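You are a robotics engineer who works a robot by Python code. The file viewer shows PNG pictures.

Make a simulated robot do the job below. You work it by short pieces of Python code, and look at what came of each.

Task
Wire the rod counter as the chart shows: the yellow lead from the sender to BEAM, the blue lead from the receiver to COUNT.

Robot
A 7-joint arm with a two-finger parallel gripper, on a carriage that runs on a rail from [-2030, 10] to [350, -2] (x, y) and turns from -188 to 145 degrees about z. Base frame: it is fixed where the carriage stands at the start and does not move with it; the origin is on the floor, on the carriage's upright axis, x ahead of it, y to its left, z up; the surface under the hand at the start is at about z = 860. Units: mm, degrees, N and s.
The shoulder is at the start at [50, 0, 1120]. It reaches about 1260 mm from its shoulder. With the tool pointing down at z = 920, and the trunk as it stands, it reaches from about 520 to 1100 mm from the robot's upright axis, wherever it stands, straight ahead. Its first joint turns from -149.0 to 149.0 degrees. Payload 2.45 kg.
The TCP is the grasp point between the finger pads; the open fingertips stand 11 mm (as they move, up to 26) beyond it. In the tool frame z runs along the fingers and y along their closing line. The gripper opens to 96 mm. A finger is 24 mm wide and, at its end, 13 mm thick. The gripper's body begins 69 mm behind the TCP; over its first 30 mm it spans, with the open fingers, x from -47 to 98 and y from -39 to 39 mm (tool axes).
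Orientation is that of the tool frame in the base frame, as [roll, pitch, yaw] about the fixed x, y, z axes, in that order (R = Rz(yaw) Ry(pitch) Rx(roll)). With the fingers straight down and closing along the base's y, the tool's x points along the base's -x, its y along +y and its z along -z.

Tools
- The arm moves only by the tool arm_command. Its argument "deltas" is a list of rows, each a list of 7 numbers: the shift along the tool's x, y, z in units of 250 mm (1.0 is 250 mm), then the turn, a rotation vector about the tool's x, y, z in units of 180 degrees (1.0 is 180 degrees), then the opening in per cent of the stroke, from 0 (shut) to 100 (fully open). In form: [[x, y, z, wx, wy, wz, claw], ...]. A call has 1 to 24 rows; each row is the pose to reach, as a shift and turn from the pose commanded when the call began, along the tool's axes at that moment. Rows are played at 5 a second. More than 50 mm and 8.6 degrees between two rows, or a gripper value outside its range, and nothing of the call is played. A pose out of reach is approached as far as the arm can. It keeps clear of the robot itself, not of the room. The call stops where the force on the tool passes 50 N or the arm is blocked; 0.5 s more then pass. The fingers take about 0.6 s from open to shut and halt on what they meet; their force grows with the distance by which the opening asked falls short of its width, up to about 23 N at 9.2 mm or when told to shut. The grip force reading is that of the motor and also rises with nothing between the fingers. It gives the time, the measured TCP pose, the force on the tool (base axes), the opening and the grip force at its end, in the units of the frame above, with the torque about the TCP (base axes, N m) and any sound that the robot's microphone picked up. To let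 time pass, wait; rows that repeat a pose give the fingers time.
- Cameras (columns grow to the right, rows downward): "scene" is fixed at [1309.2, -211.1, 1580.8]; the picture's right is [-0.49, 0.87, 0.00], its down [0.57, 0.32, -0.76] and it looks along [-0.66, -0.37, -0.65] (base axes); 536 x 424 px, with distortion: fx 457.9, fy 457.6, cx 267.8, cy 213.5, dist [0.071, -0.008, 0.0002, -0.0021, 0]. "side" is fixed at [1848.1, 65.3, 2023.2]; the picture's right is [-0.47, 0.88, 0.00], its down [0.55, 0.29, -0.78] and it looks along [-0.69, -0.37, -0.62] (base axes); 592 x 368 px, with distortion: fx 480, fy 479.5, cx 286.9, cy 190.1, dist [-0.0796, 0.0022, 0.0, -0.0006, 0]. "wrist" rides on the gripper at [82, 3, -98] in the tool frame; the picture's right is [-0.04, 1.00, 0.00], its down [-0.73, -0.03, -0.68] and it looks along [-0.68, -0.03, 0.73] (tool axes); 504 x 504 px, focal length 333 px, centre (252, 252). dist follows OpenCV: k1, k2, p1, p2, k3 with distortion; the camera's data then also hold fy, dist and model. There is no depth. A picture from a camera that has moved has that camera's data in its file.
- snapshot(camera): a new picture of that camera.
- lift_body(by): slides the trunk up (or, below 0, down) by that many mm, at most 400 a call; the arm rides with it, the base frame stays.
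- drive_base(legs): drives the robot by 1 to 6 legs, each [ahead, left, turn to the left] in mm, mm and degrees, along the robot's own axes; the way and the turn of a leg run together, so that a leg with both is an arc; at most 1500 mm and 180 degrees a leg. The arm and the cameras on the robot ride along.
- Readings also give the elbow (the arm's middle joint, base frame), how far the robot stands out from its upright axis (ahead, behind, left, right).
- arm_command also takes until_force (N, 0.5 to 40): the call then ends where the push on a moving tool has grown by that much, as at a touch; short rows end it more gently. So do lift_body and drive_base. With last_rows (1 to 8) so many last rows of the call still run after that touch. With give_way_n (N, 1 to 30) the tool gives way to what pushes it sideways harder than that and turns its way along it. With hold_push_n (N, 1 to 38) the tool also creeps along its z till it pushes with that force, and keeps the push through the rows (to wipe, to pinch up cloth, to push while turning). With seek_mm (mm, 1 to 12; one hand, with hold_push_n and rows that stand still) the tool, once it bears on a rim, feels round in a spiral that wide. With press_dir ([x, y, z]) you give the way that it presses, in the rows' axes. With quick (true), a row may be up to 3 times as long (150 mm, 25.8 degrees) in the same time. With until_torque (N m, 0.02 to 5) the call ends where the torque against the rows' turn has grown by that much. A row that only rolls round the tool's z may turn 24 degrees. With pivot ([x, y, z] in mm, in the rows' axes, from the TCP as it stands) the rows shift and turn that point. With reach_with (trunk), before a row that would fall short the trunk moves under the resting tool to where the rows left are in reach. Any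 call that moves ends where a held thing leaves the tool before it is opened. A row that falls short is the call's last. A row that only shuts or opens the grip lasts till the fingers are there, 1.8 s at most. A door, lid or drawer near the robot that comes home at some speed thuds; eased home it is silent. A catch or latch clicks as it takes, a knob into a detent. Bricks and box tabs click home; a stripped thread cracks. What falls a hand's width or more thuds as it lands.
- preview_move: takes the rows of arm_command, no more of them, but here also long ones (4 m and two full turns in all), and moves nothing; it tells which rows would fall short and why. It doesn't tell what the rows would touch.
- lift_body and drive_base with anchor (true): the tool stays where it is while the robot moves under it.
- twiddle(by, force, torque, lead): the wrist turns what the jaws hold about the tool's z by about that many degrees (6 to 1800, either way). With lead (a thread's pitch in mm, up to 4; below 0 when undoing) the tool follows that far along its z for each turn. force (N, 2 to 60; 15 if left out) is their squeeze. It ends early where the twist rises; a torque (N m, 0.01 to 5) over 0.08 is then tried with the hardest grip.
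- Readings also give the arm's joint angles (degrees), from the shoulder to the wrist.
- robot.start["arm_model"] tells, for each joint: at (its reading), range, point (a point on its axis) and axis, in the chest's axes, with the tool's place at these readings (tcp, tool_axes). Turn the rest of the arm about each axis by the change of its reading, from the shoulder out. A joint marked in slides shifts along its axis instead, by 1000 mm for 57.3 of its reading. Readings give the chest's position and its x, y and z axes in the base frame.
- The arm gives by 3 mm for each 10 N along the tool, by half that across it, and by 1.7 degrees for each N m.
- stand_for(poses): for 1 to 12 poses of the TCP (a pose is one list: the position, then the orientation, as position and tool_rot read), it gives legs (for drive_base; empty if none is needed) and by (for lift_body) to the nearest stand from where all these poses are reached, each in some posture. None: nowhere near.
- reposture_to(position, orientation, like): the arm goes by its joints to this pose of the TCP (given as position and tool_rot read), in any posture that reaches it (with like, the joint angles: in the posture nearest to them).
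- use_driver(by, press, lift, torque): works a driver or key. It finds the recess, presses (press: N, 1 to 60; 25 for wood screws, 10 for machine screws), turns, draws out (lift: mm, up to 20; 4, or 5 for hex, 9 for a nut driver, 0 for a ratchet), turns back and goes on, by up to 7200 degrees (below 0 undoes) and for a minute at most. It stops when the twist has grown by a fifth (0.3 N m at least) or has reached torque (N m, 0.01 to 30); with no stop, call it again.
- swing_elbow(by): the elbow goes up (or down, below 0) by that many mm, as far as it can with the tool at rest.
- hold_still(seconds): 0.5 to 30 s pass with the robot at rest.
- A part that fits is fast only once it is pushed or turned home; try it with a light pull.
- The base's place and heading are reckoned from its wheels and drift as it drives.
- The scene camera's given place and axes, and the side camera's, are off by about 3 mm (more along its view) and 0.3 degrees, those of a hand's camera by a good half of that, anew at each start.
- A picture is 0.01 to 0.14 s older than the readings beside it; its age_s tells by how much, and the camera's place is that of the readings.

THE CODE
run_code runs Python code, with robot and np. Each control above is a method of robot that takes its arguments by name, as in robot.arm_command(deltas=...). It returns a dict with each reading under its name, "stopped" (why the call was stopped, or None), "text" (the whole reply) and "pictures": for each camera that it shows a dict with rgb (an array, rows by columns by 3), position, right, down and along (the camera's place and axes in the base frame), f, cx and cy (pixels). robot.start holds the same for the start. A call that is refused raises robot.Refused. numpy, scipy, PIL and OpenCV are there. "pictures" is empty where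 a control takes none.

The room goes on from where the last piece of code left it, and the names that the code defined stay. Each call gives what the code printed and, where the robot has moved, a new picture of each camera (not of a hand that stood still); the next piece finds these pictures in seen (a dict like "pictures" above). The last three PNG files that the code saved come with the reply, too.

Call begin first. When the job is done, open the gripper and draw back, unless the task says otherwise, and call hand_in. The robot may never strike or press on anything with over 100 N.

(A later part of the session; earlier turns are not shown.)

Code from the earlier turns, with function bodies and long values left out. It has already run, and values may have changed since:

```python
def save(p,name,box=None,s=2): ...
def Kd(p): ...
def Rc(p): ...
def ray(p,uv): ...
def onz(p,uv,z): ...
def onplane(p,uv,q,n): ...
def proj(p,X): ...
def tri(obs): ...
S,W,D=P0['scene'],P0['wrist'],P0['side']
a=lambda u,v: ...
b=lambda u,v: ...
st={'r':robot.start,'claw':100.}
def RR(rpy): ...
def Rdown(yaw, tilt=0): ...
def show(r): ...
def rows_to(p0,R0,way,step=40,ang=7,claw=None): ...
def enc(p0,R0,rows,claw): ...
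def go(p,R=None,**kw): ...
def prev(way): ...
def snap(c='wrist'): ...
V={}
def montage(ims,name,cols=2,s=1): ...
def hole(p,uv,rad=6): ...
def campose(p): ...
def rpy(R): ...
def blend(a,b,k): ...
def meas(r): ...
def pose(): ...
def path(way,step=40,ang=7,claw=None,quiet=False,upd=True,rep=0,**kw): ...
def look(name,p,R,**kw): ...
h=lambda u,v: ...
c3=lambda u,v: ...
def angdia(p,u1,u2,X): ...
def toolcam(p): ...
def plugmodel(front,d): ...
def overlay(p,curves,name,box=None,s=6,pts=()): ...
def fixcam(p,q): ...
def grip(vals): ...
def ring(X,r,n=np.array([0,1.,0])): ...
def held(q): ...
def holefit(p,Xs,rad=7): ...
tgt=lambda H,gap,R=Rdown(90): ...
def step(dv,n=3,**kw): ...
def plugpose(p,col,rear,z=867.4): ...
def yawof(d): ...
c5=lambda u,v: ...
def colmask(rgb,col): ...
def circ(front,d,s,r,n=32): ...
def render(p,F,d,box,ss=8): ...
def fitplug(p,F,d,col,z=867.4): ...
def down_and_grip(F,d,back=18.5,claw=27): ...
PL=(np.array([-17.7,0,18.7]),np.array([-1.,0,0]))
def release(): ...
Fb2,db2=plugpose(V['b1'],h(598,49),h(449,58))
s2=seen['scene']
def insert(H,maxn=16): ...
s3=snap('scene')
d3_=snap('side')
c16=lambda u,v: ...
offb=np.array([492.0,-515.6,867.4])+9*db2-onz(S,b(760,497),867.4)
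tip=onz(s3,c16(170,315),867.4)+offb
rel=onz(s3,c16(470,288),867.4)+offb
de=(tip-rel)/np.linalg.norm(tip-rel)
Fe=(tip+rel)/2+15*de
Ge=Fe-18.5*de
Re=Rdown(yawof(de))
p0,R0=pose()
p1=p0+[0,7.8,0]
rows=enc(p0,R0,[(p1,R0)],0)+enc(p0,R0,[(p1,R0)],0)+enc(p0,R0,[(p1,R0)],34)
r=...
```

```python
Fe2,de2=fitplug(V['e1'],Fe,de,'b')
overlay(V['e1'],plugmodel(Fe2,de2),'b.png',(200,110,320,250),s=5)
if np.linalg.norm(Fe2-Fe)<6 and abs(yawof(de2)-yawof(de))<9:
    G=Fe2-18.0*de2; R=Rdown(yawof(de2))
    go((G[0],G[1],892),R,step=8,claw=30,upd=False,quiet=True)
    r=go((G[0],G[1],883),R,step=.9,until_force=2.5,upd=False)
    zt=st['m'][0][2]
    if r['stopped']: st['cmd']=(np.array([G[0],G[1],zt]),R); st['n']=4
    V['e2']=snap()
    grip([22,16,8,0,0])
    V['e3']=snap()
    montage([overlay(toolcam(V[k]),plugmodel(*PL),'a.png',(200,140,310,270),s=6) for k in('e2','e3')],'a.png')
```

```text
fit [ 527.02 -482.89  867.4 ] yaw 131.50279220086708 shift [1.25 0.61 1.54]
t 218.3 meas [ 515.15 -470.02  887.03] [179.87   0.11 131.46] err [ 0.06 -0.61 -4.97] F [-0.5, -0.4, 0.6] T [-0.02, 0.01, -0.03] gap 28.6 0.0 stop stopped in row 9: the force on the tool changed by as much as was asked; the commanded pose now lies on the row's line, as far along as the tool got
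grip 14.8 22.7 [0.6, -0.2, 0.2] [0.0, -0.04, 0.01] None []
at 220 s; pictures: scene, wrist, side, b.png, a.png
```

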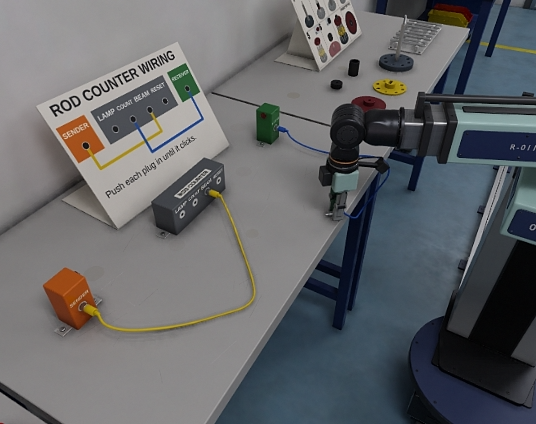

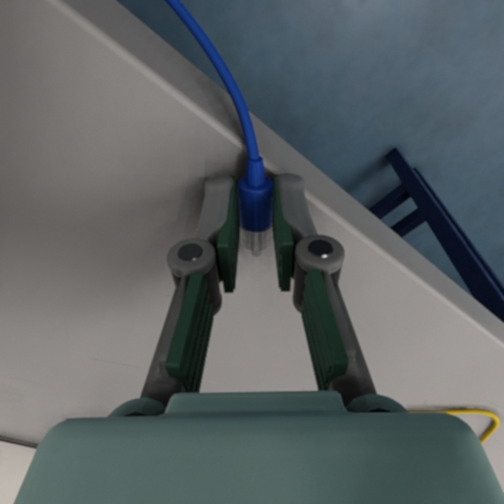

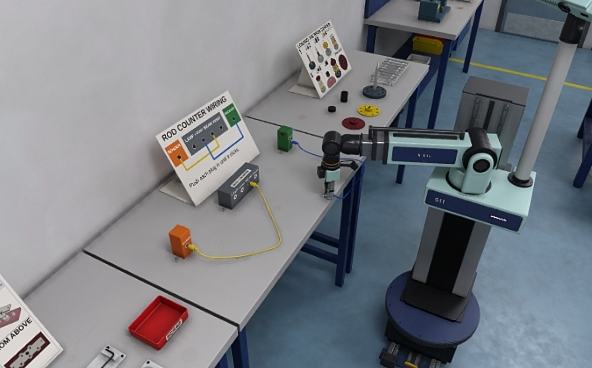

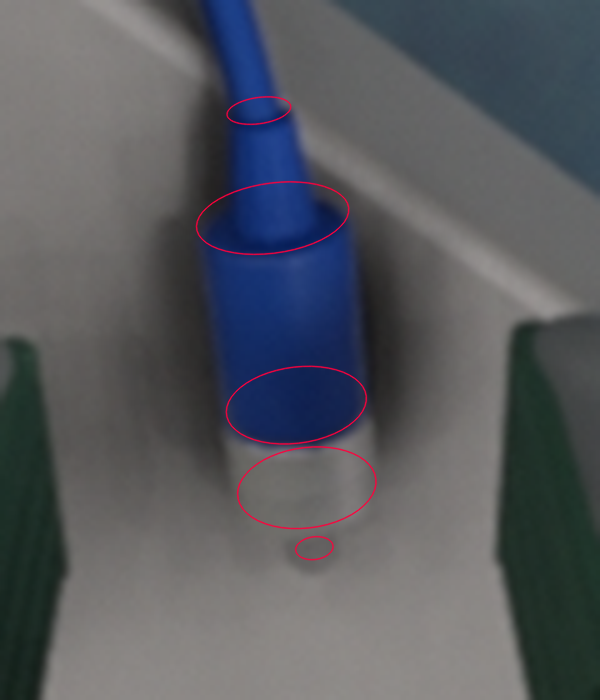

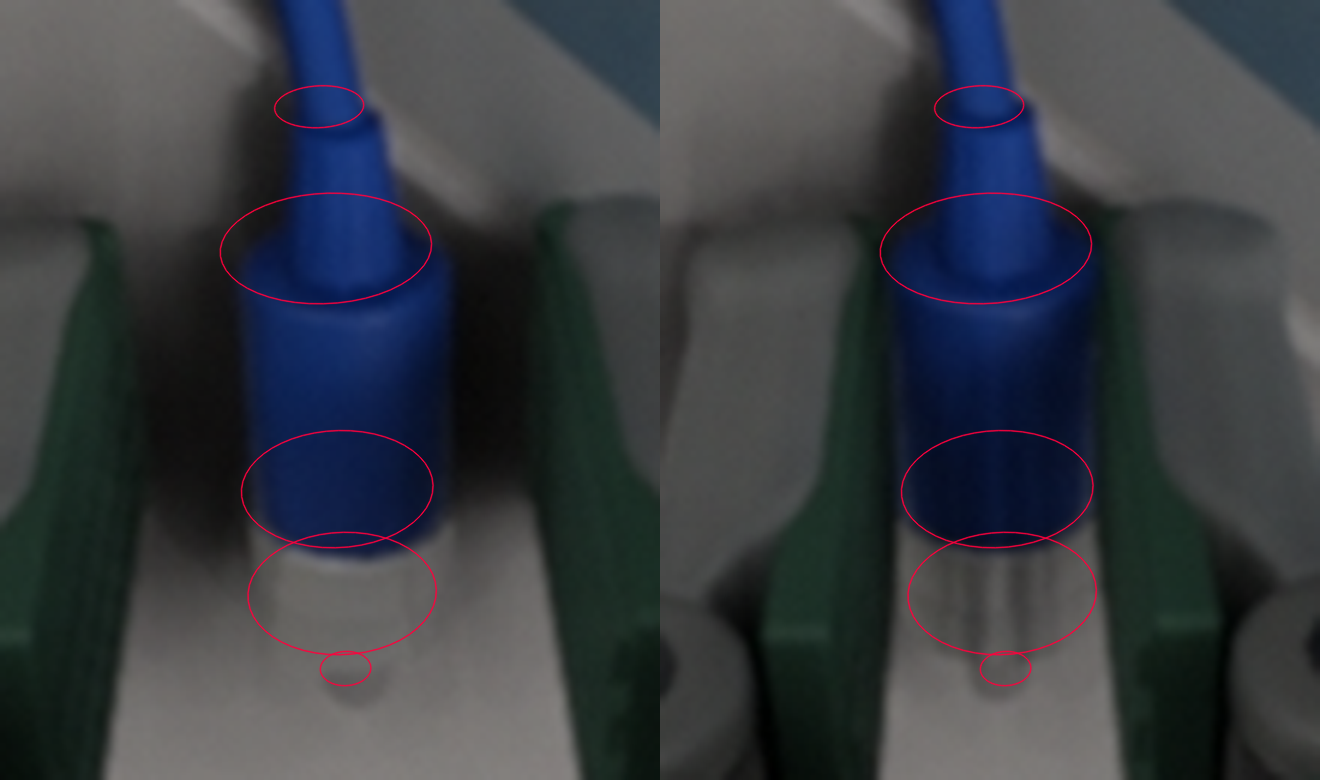

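```python
r=step([0,0,4],n=1,step=1.5)
q=pose()
r=go(q[0]+de2*50+[0,0,14],q[1],step=6)
a=overlay(toolcam(snap()),plugmodel(*PL),'a.png',(200,140,310,270),s=6)
```

```text
cmd [ 515.1  -469.41  891.03] meas [ 514.8  -470.18  890.23] [179.91   0.07 131.45] F [-0.7, 0.8, 0.3] T [0.0, 0.03, -0.01] [] 14.8
t 223.5 meas [ 549.35 -506.98  904.38] [179.89   0.11 131.53] err [ 1.12 -0.13 -0.65] F [0.2, 0.1, -0.6] T [0.0, 0.01, -0.01] gap 14.8 22.9 stop None
at 224 s; pictures: scene, wrist, side, a.png
```

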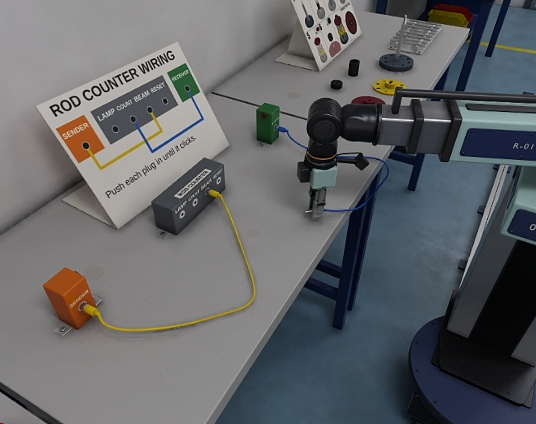

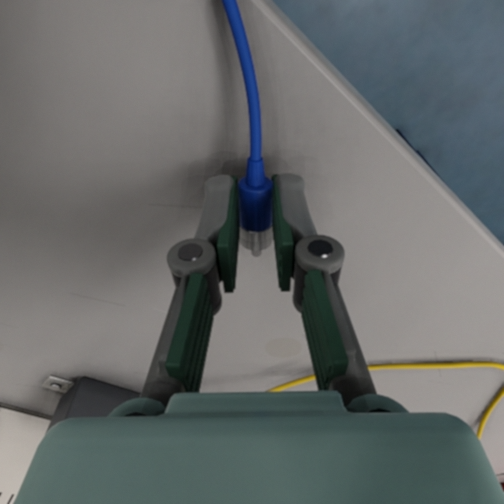

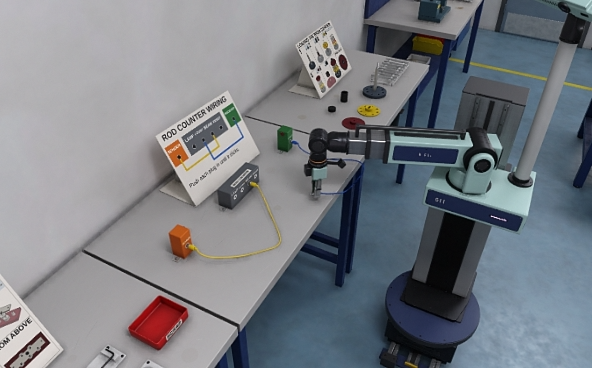

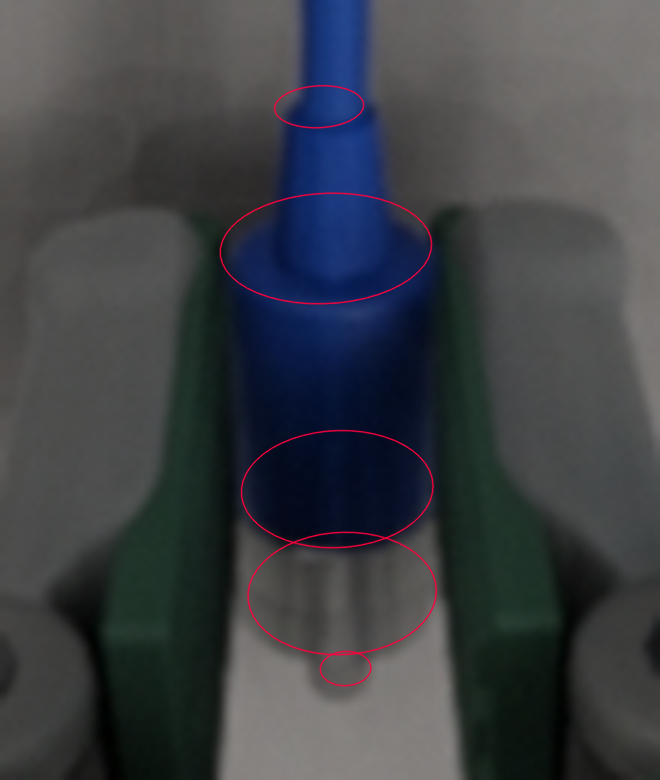

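```python
go((590,-570,935),Rdown(120),step=10,ang=3)
go((650,-640,960),Rdown(102),step=10,ang=3)
p=look('k1',(680,-700,960),Rdown(91.3),step=10,ang=3)
sc=snap('scene'); save(sc,'b.png',(150,120,410,340),4)
save(p,'a.png')
```

```text
t 225.8 meas [ 589.9  -569.96  934.17] [-179.95   -0.07  120.02] err [-0.1   0.04 -0.83] F [-0.7, 0.3, 0.3] T [0.01, -0.02, 0.03] gap 14.8 22.8 stop None
t 228.3 meas [ 649.96 -640.39  958.96] [-179.91   -0.03  102.  ] err [-0.04 -0.39 -1.04] F [-0.2, 1.0, -0.5] T [-0.01, -0.03, 0.03] gap 14.8 22.7 stop None
t 230.3 meas [ 680.24 -700.24  960.51] [-179.92    0.09   91.11] err [ 0.24 -0.24  0.51] F [-0.7, 0.1, -0.4] T [0.01, 0.0, 0.01] gap 14.8 23.2 stop None
at 230 s; pictures: scene, wrist, side, b.png, a.png
```

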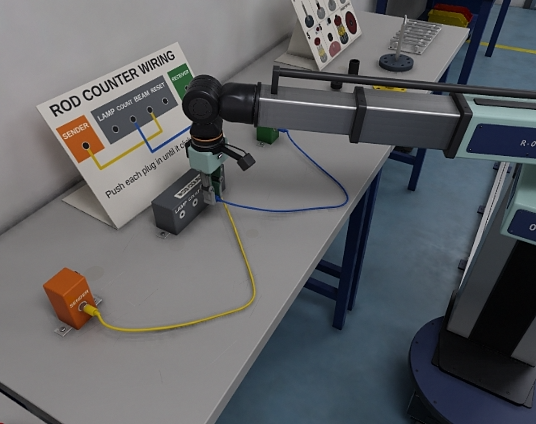

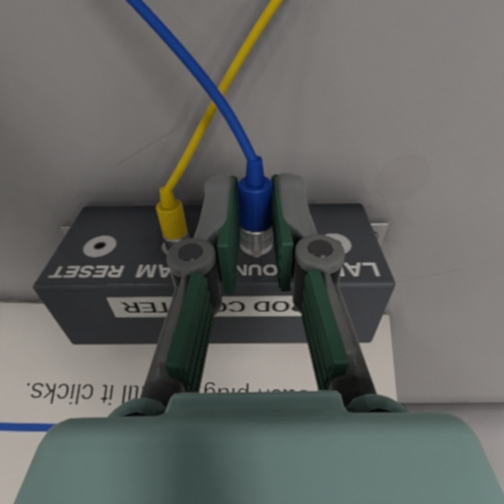

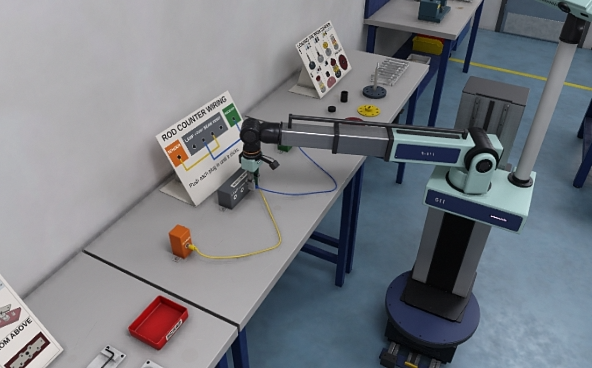

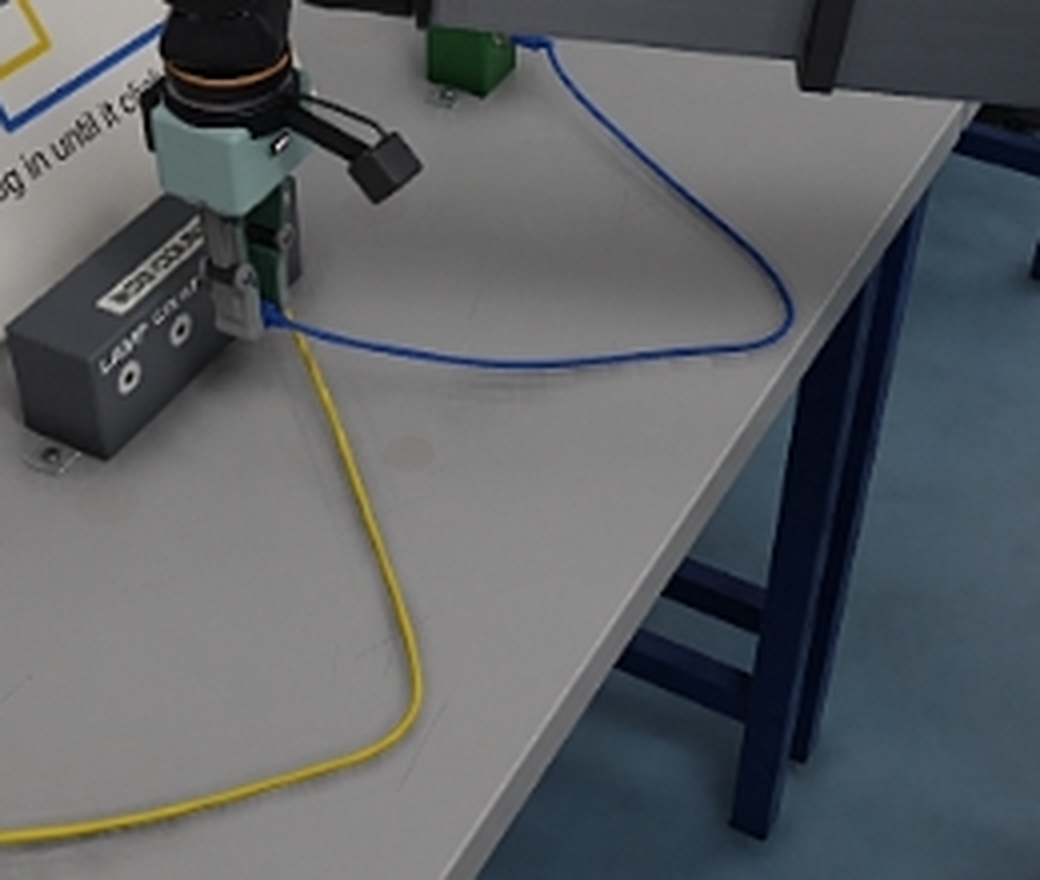

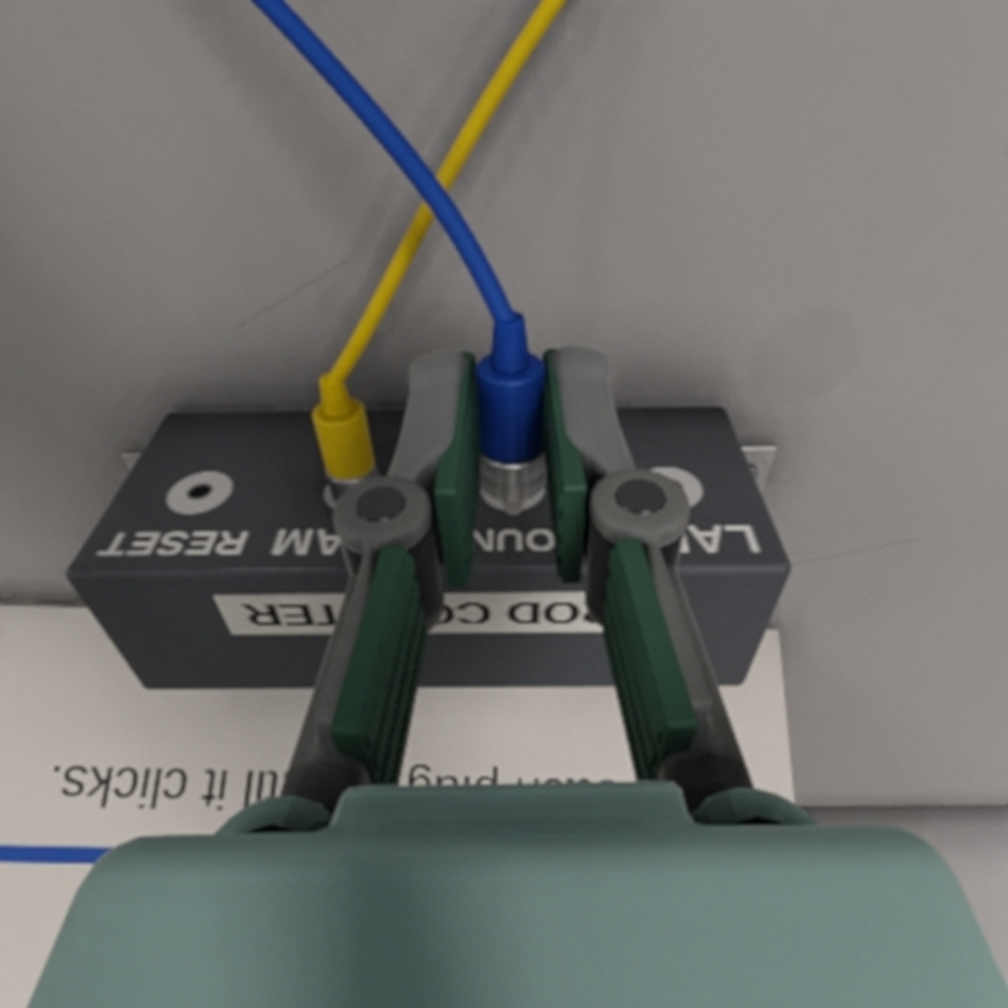

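```python
dd=np.array([-1.,-0.022,0]); dd/=np.linalg.norm(dd)
PL=(np.array([-18.0,-0.2,18.7]),dd)
RI=Rdown(91.2)
def tgt(H,gap,R=None):
    R=RI; return np.array(H)+np.array([0,1.,0])*(8+gap)-R@PL[0]
H=np.array([680.0,-754.3,905.8])
go(tgt(H,13)+[0,0,20],RI,step=8,quiet=True)
go(tgt(H,13),RI,step=4,until_force=4)
p=look('k2',tgt(H,8),RI,step=2,upd=False)
uv=hole(p,proj(p,H),6); print(uv-proj(p,H),onplane(p,uv,H,[0,1,0]))
overlay(p,plugmodel(*held(pose()))+[ring(H,10),ring(H,3.2),ring(H+[48,0,0],10)],'a.png',(140,130,390,320),s=5);
```

```text
t 232.7 meas [ 679.91 -715.89  926.15] [-179.96    0.12   91.11] err [ 0.09 -0.59  1.65] F [-0.2, 0.1, -0.6] T [0.01, -0.02, 0.01] gap 14.8 22.8 stop None
t 233.8 meas [ 680.54 -720.45  924.99] [-179.92   -0.04   91.11] err [ 0.72 -0.15  0.49] F [0.1, 0.4, -1.0] T [0.02, 0.0, 0.01] gap 14.8 23.5 stop None
[-1.12 -1.99] [ 679.45 -754.3   904.39]
at 234 s; pictures: scene, wrist, side, a.png
```

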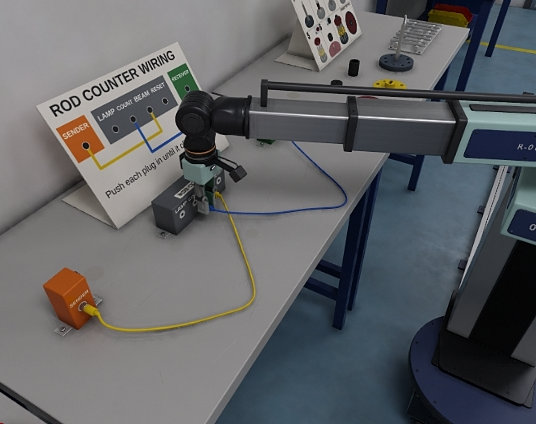

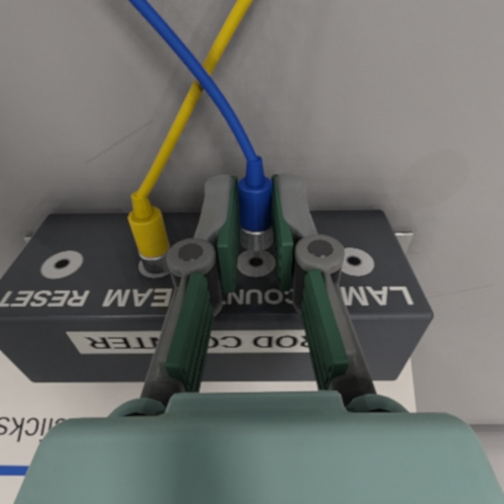

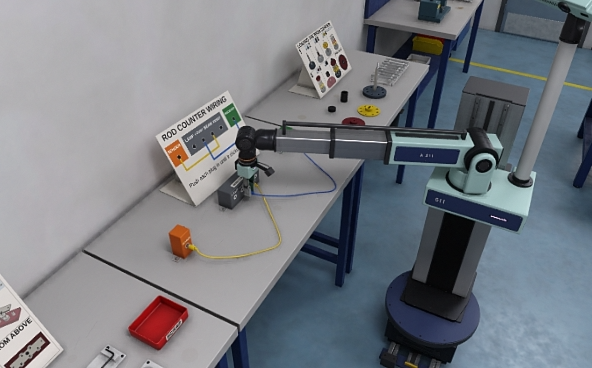

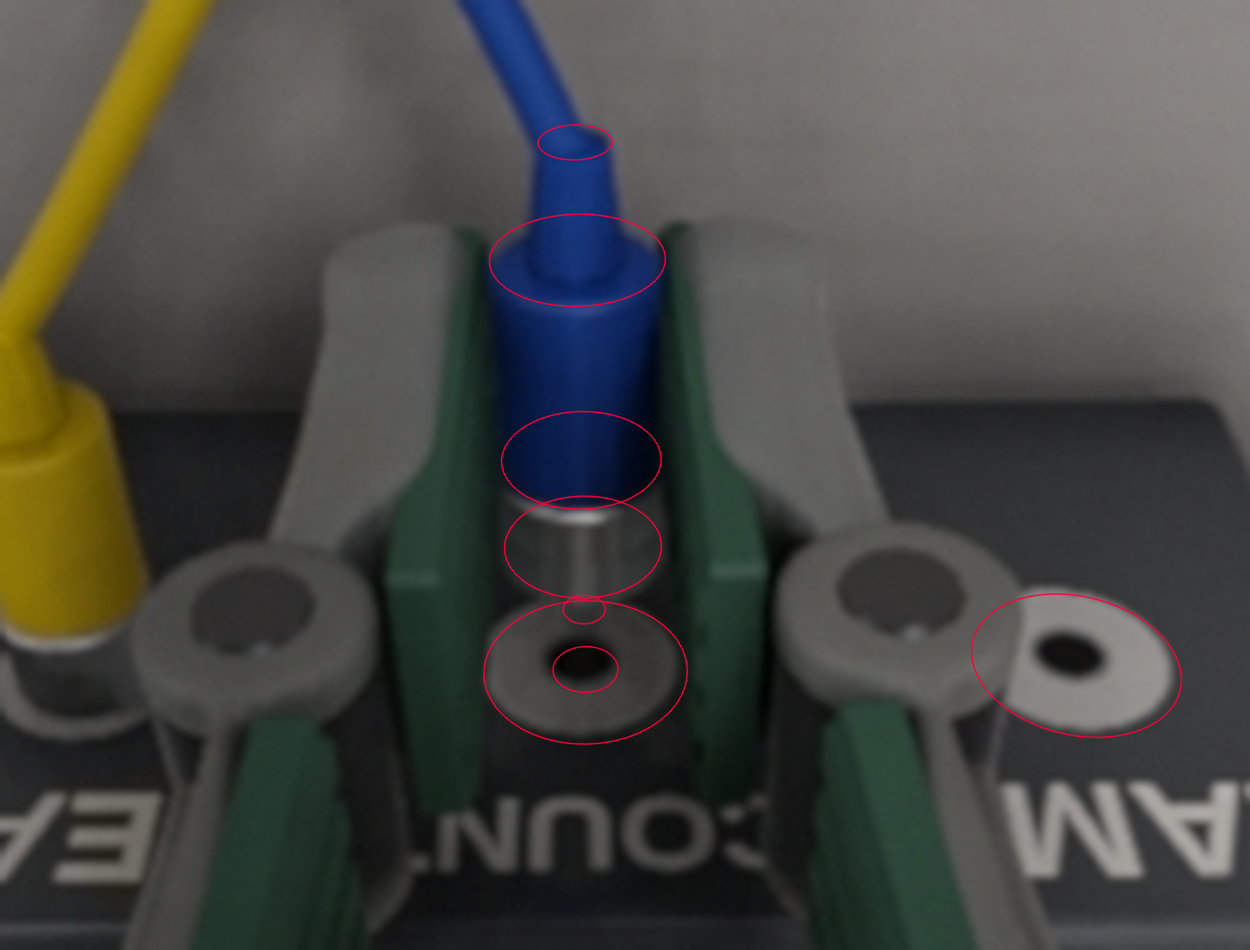

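```python
def insert(H,maxn=20):
    go(tgt(H,3),RI,step=2,upd=False,quiet=True,rep=1)
    y0=tgt(H,1.3)[1]
    snapd=False; cor=np.zeros(3); f=np.zeros(3)
    for i in range(maxn):
        s=1.1 if f[1]<4.5 else 1.8
        r=step(np.array([0,-s,0])+cor,n=2); f=np.array(r['mean force']); depth=y0-st['m'][0][1]
        cor=np.array([np.clip(f[0]*.2,-.5,.5) if abs(f[0])>1.3 else 0,0,np.clip(f[2]*.25,-.6,.6) if abs(f[2])>1.3 else 0])
        if 'heard' in r['text']: snapd=True
        if r['stopped']: print('stopped'); break
        if not snapd and f[1]>8 and depth<1.5: print('blocked at the face',depth); break
        if f[1]>(14.5 if snapd else 18): break
    print('snap',snapd,'depth',depth); return snapd
H=np.array([679.45,-754.3,904.8])
ok=insert(H)
p=fixcam(snap(),pose()); overlay(p,plugmodel(*held(pose())),'a.png',(120,130,390,320),s=4);
```

```text
cmd [ 679.27 -726.4   923.5 ] meas [ 680.03 -725.59  922.61] [-179.91    0.04   91.11] F [-0.3, 0.2, -0.3] T [-0.04, 0.01, 0.03] ['mean force: [-0.35, 0.23, -0.31]'] 14.8
cmd [ 679.27 -727.5   923.5 ] meas [ 679.5  -726.96  923.04] [-179.96   -0.01   91.18] F [0.7, 1.2, 0.6] T [0.01, 0.02, 0.01] ['mean force: [0.7, 1.28, 0.82]'] 14.8
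cmd [ 679.27 -728.6   923.5 ] meas [ 680.02 -727.83  922.61] [179.98  -0.08  91.24] F [1.9, 2.9, 0.2] T [0.03, -0.01, 0.03] ['mean force: [1.35, 2.0, 0.01]'] 14.8
cmd [ 679.54 -729.7   923.5 ] meas [ 680.03 -728.24  922.68] [179.98  -0.15  91.24] F [1.6, 3.6, -1.2] T [0.07, -0.04, 0.07] ['mean force: [1.07, 2.98, -0.5]'] 14.8
cmd [ 679.54 -730.8   923.5 ] meas [ 679.49 -729.89  923.56] [-179.93   -0.24   91.22] F [3.1, 5.9, 0.1] T [0.11, -0.01, 0.05] ['mean force: [1.97, 4.85, -0.28]'] 14.8
cmd [ 679.94 -732.6   923.5 ] meas [ 679.83 -729.53  922.87] [-179.94   -0.4    91.27] F [2.0, 6.1, -2.3] T [0.16, -0.06, 0.02] ['mean force: [1.03, 6.24, -2.38]'] 14.8
cmd [ 679.94 -734.4   922.9 ] meas [ 680.48 -731.16  923.01] [-179.93   -0.49   91.17] F [0.1, 8.5, -0.8] T [0.17, 0.0, 0.01] ['mean force: [0.41, 8.68, -0.35]'] 14.8
cmd [ 679.94 -736.2   922.9 ] meas [ 680.66 -731.17  922.84] [-179.93   -0.63   91.21] F [0.6, 10.5, -0.2] T [0.19, -0.03, 0.0] ['mean force: [0.3, 10.57, -0.35]'] 14.8
cmd [ 679.94 -738.    922.9 ] meas [ 680.71 -731.38  922.91] [-179.85   -0.7    91.12] F [-0.7, 11.6, -0.5] T [0.25, 0.01, 0.02] ['mean force: [-0.57, 11.76, -0.51]'] 14.8
   >> ['heard: snap']
cmd [ 679.94 -739.8   922.9 ] meas [ 680.32 -736.16  923.68] [-179.87   -0.6    91.16] F [0.5, 9.5, 0.1] T [0.2, -0.01, 0.0] ['mean force: [0.08, 10.26, 0.48]'] 14.8
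cmd [ 679.94 -741.6   922.9 ] meas [ 680.15 -736.22  923.37] [-179.93   -0.81   91.15] F [0.3, 13.2, -0.8] T [0.26, -0.01, 0.0] ['mean force: [0.04, 12.46, -0.42]'] 14.8
cmd [ 679.94 -743.4   922.9 ] meas [ 680.01 -736.45  923.27] [-179.89   -0.98   91.11] F [1.3, 17.4, 1.7] T [0.36, -0.02, -0.04] ['mean force: [0.37, 16.6, 1.16]'] 14.8
snap True depth 9.44532405036125
at 243 s; pictures: scene, wrist, side, a.png
```

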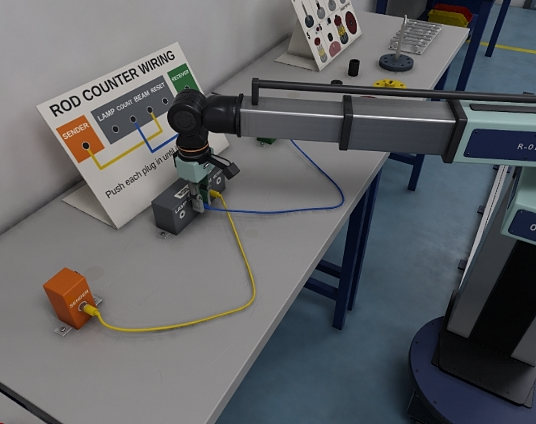

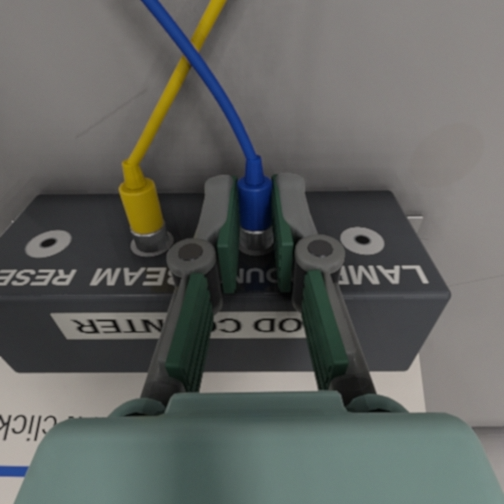

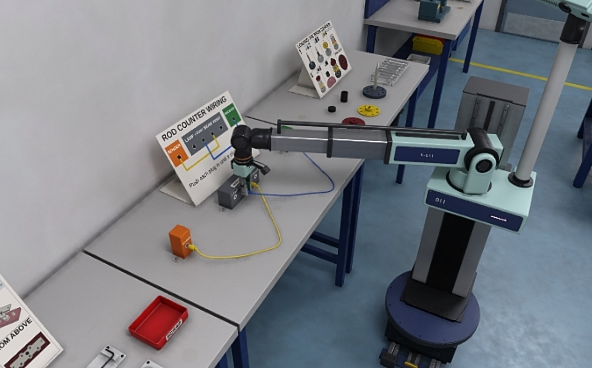

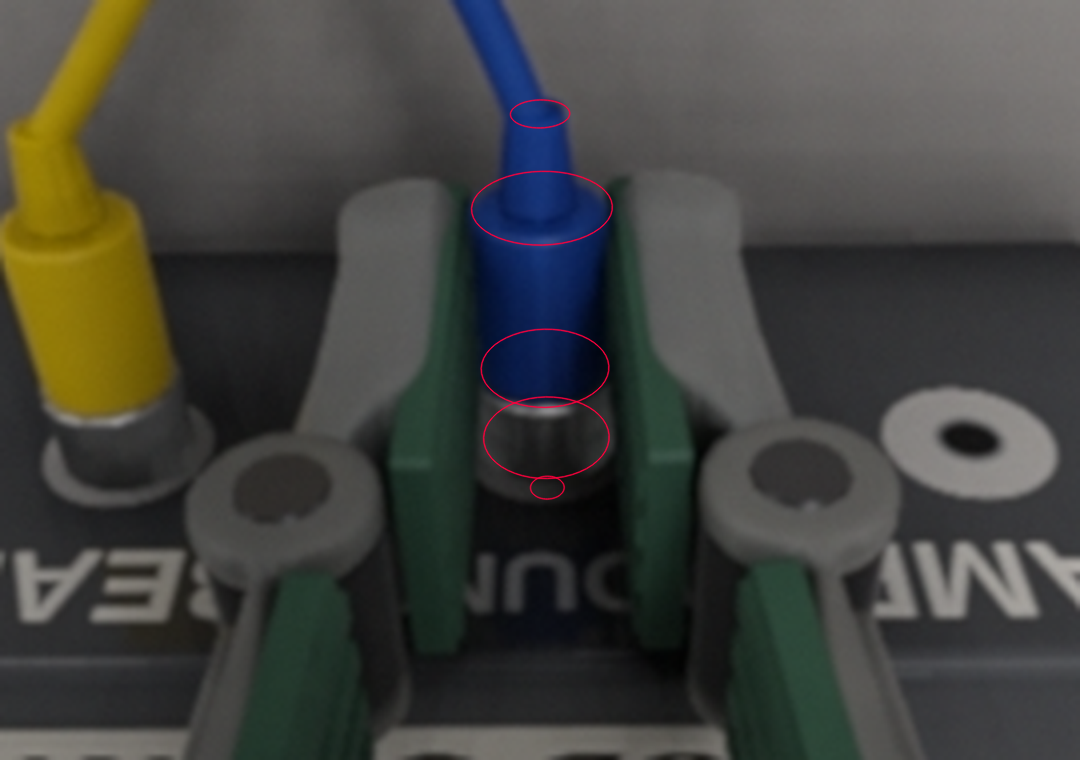

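```python
release()
go((656,-700,1000),Rdown(90),quiet=True,claw=100)
look('z1',(656,-720,985),Rdown(90,-5))
go((500,-680,1020),Rdown(90),quiet=True)
look('z2',(296,-715,1000),Rdown(90,-5))
go((650,-660,1040),Rdown(90),quiet=True)
go((1015,-690,1030),Rdown(90),quiet=True)
look('z3',(1015,-715,1000),Rdown(90,-5))
montage([V[k]['rgb'][110:290,150:360] for k in('z1','z2','z3')],'a.png',cols=3,s=3)
```

```text
cmd [ 679.94 -738.4   922.9 ] meas [ 680.02 -736.06  924.07] [-179.96   -0.6    91.18] F [1.3, 8.4, 1.6] T [0.21, -0.05, 0.0] ['mean force: [1.7, 9.83, 1.51]'] 14.8
cmd [ 679.94 -737.4   922.9 ] meas [ 680.32 -736.17  923.82] [-179.96   -0.43   90.98] F [0.7, 4.7, 0.8] T [0.18, -0.05, 0.02] ['mean force: [0.98, 5.78, 0.68]'] 14.8
cmd [ 679.94 -736.4   922.9 ] meas [ 680.31 -736.11  923.74] [-179.91   -0.33   91.09] F [1.1, 3.8, 0.1] T [0.1, -0.04, 0.0] ['mean force: [0.52, 3.41, 0.09]'] 14.8
cmd [ 679.94 -735.4   922.9 ] meas [ 680.29 -735.87  923.33] [-179.96   -0.14   91.07] F [0.4, 0.9, 0.5] T [0.11, -0.03, 0.03] ['mean force: [0.45, 0.89, -0.43]'] 14.8
cmd [ 679.94 -734.4   922.9 ] meas [ 679.67 -735.74  923.36] [179.98   0.06  91.07] F [1.7, -1.6, -0.1] T [0.02, -0.05, 0.03] ['mean force: [1.69, -1.64, -0.18]'] 14.8
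cmd [ 679.94 -733.4   922.9 ] meas [ 679.79 -735.52  923.37] [180.     0.19  91.17] F [1.2, -3.3, -0.2] T [-0.05, -0.04, 0.03] ['mean force: [1.9, -3.65, -0.11]'] 14.8
cmd [ 679.94 -734.4   922.9 ] meas [ 679.77 -735.53  923.39] [-180.      0.11   91.17] F [0.7, -1.8, -0.1] T [-0.02, -0.03, -0.02] [] 14.8
grip 29.3 0.1 [1.0, 0.6, 0.3] [-0.02, -0.03, -0.02] None []
t 252.5 meas [ 679.48 -703.85  982.61] [-179.98    0.23   91.21] err [-0.46  0.55 -0.3 ] F [-0.1, 0.5, 1.4] T [-0.01, 0.0, 0.04] gap 29.3 0.1 stop None
t 254.4 meas [ 656.7  -718.75  985.18] [179.96  -5.1   90.02] err [0.7  1.25 0.18] F [1.1, -0.5, -0.9] T [0.02, 0.01, 0.02] gap 96.0 0.1 stop None
t 257.8 meas [ 294.87 -715.22  999.94] [179.77  -5.04  90.14] err [-1.13 -0.22 -0.06] F [0.0, -0.7, -1.0] T [-0.01, -0.01, 0.03] gap 96.0 0.0 stop None
t 263.8 meas [1014.16 -714.45 1000.27] [179.95  -4.98  90.04] err [-0.84  0.55  0.27] F [-0.9, 0.5, -0.3] T [-0.03, 0.0, -0.01] gap 96.0 0.1 stop None
at 264 s; pictures: scene, wrist, side, a.png
```

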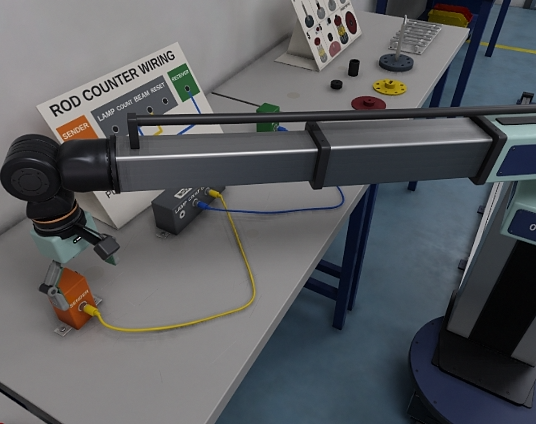

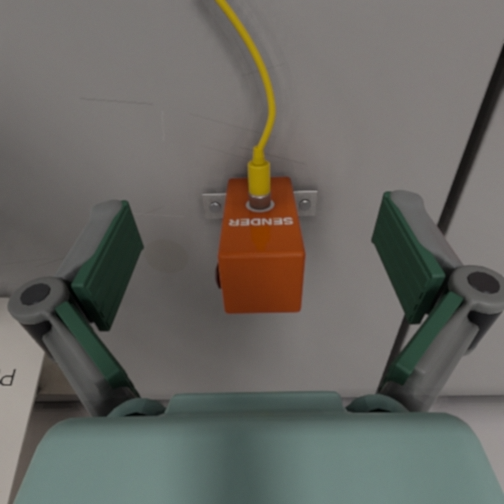

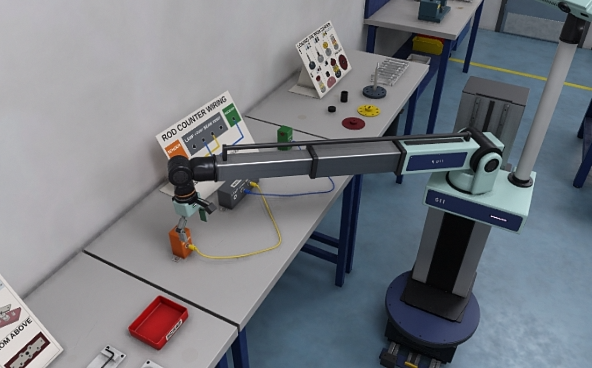

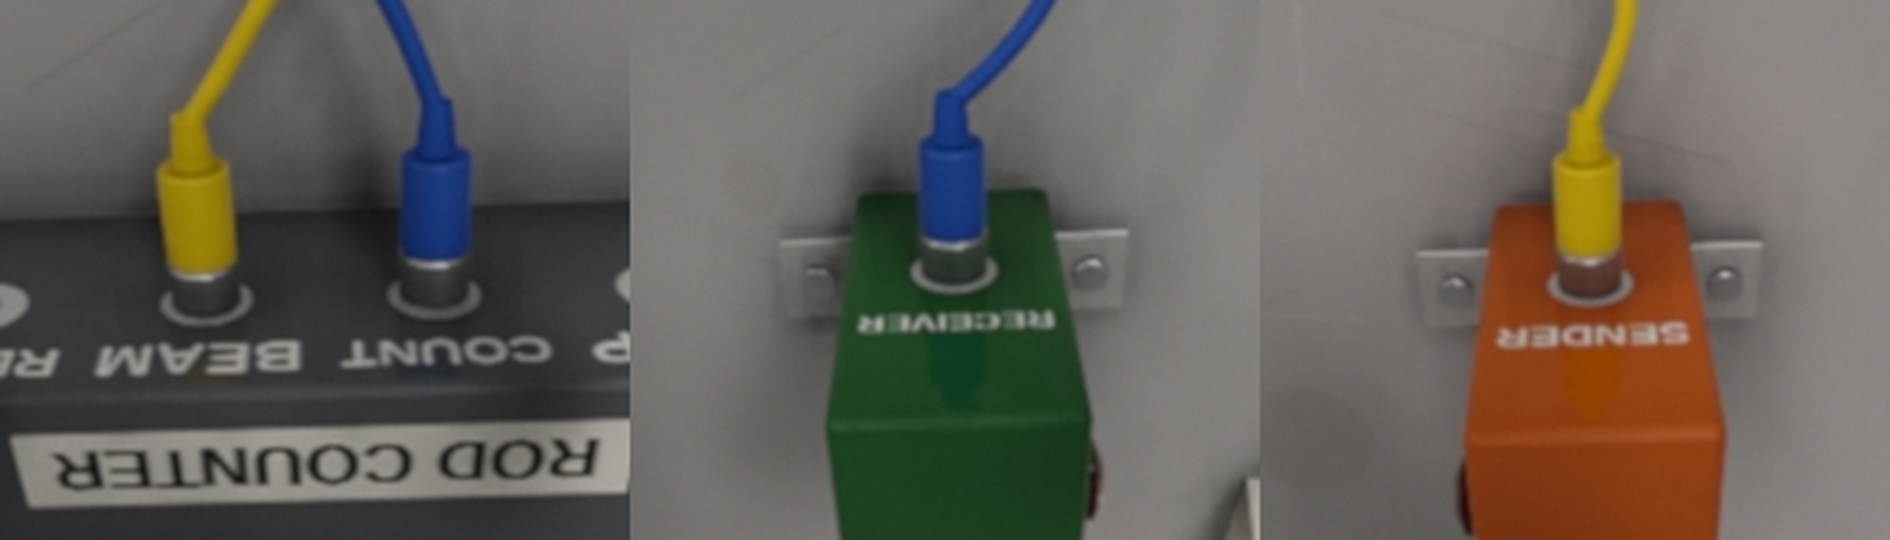

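```python
go((950,-600,1120),Rdown(90),quiet=True)
go((560,-530,1180),Rdown(110))
r=robot.hold_still(seconds=8); print([l for l in r['text'].split('\n') if 'heard' in l], r['finger_gap'])
sf=snap('scene'); montage([S,sf],'a.png',s=1.7)
```

```text
t 268.3 meas [ 559.16 -529.93 1177.48] [179.78   0.37 109.91] err [-0.84  0.07 -2.52] F [0.3, -0.2, -0.4] T [0.0, 0.01, 0.01] gap 96.0 0.0 stop None
[] 96.0
at 276 s; pictures: scene, wrist, side, a.png
```

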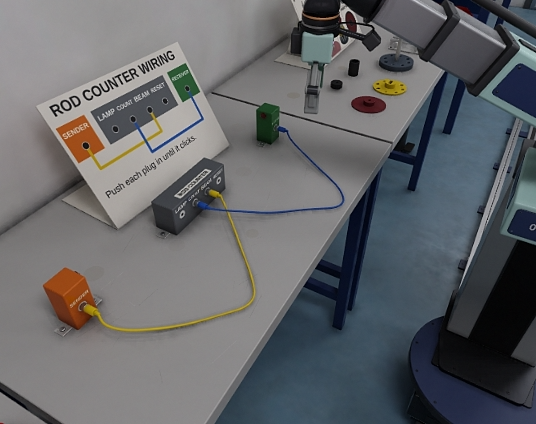

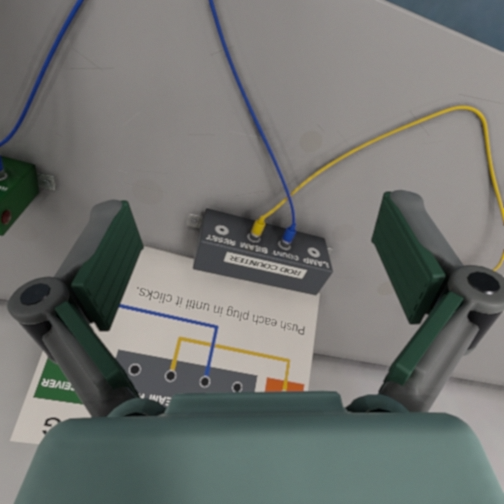

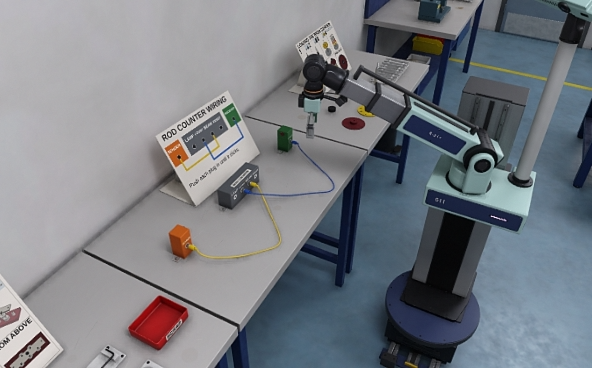

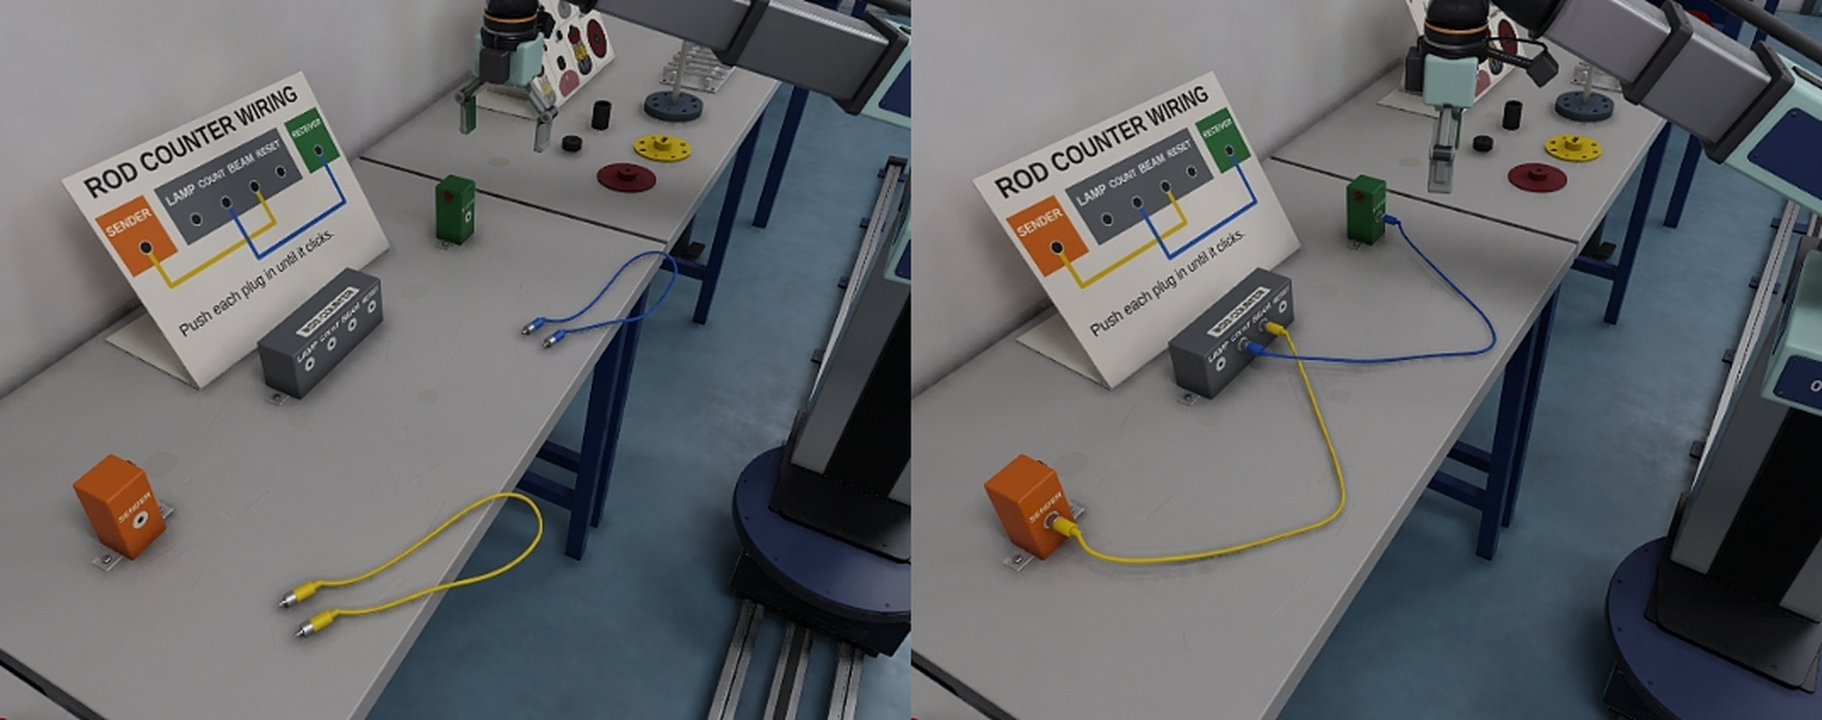

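Request:
hand_in()

```text
Handed in.
```

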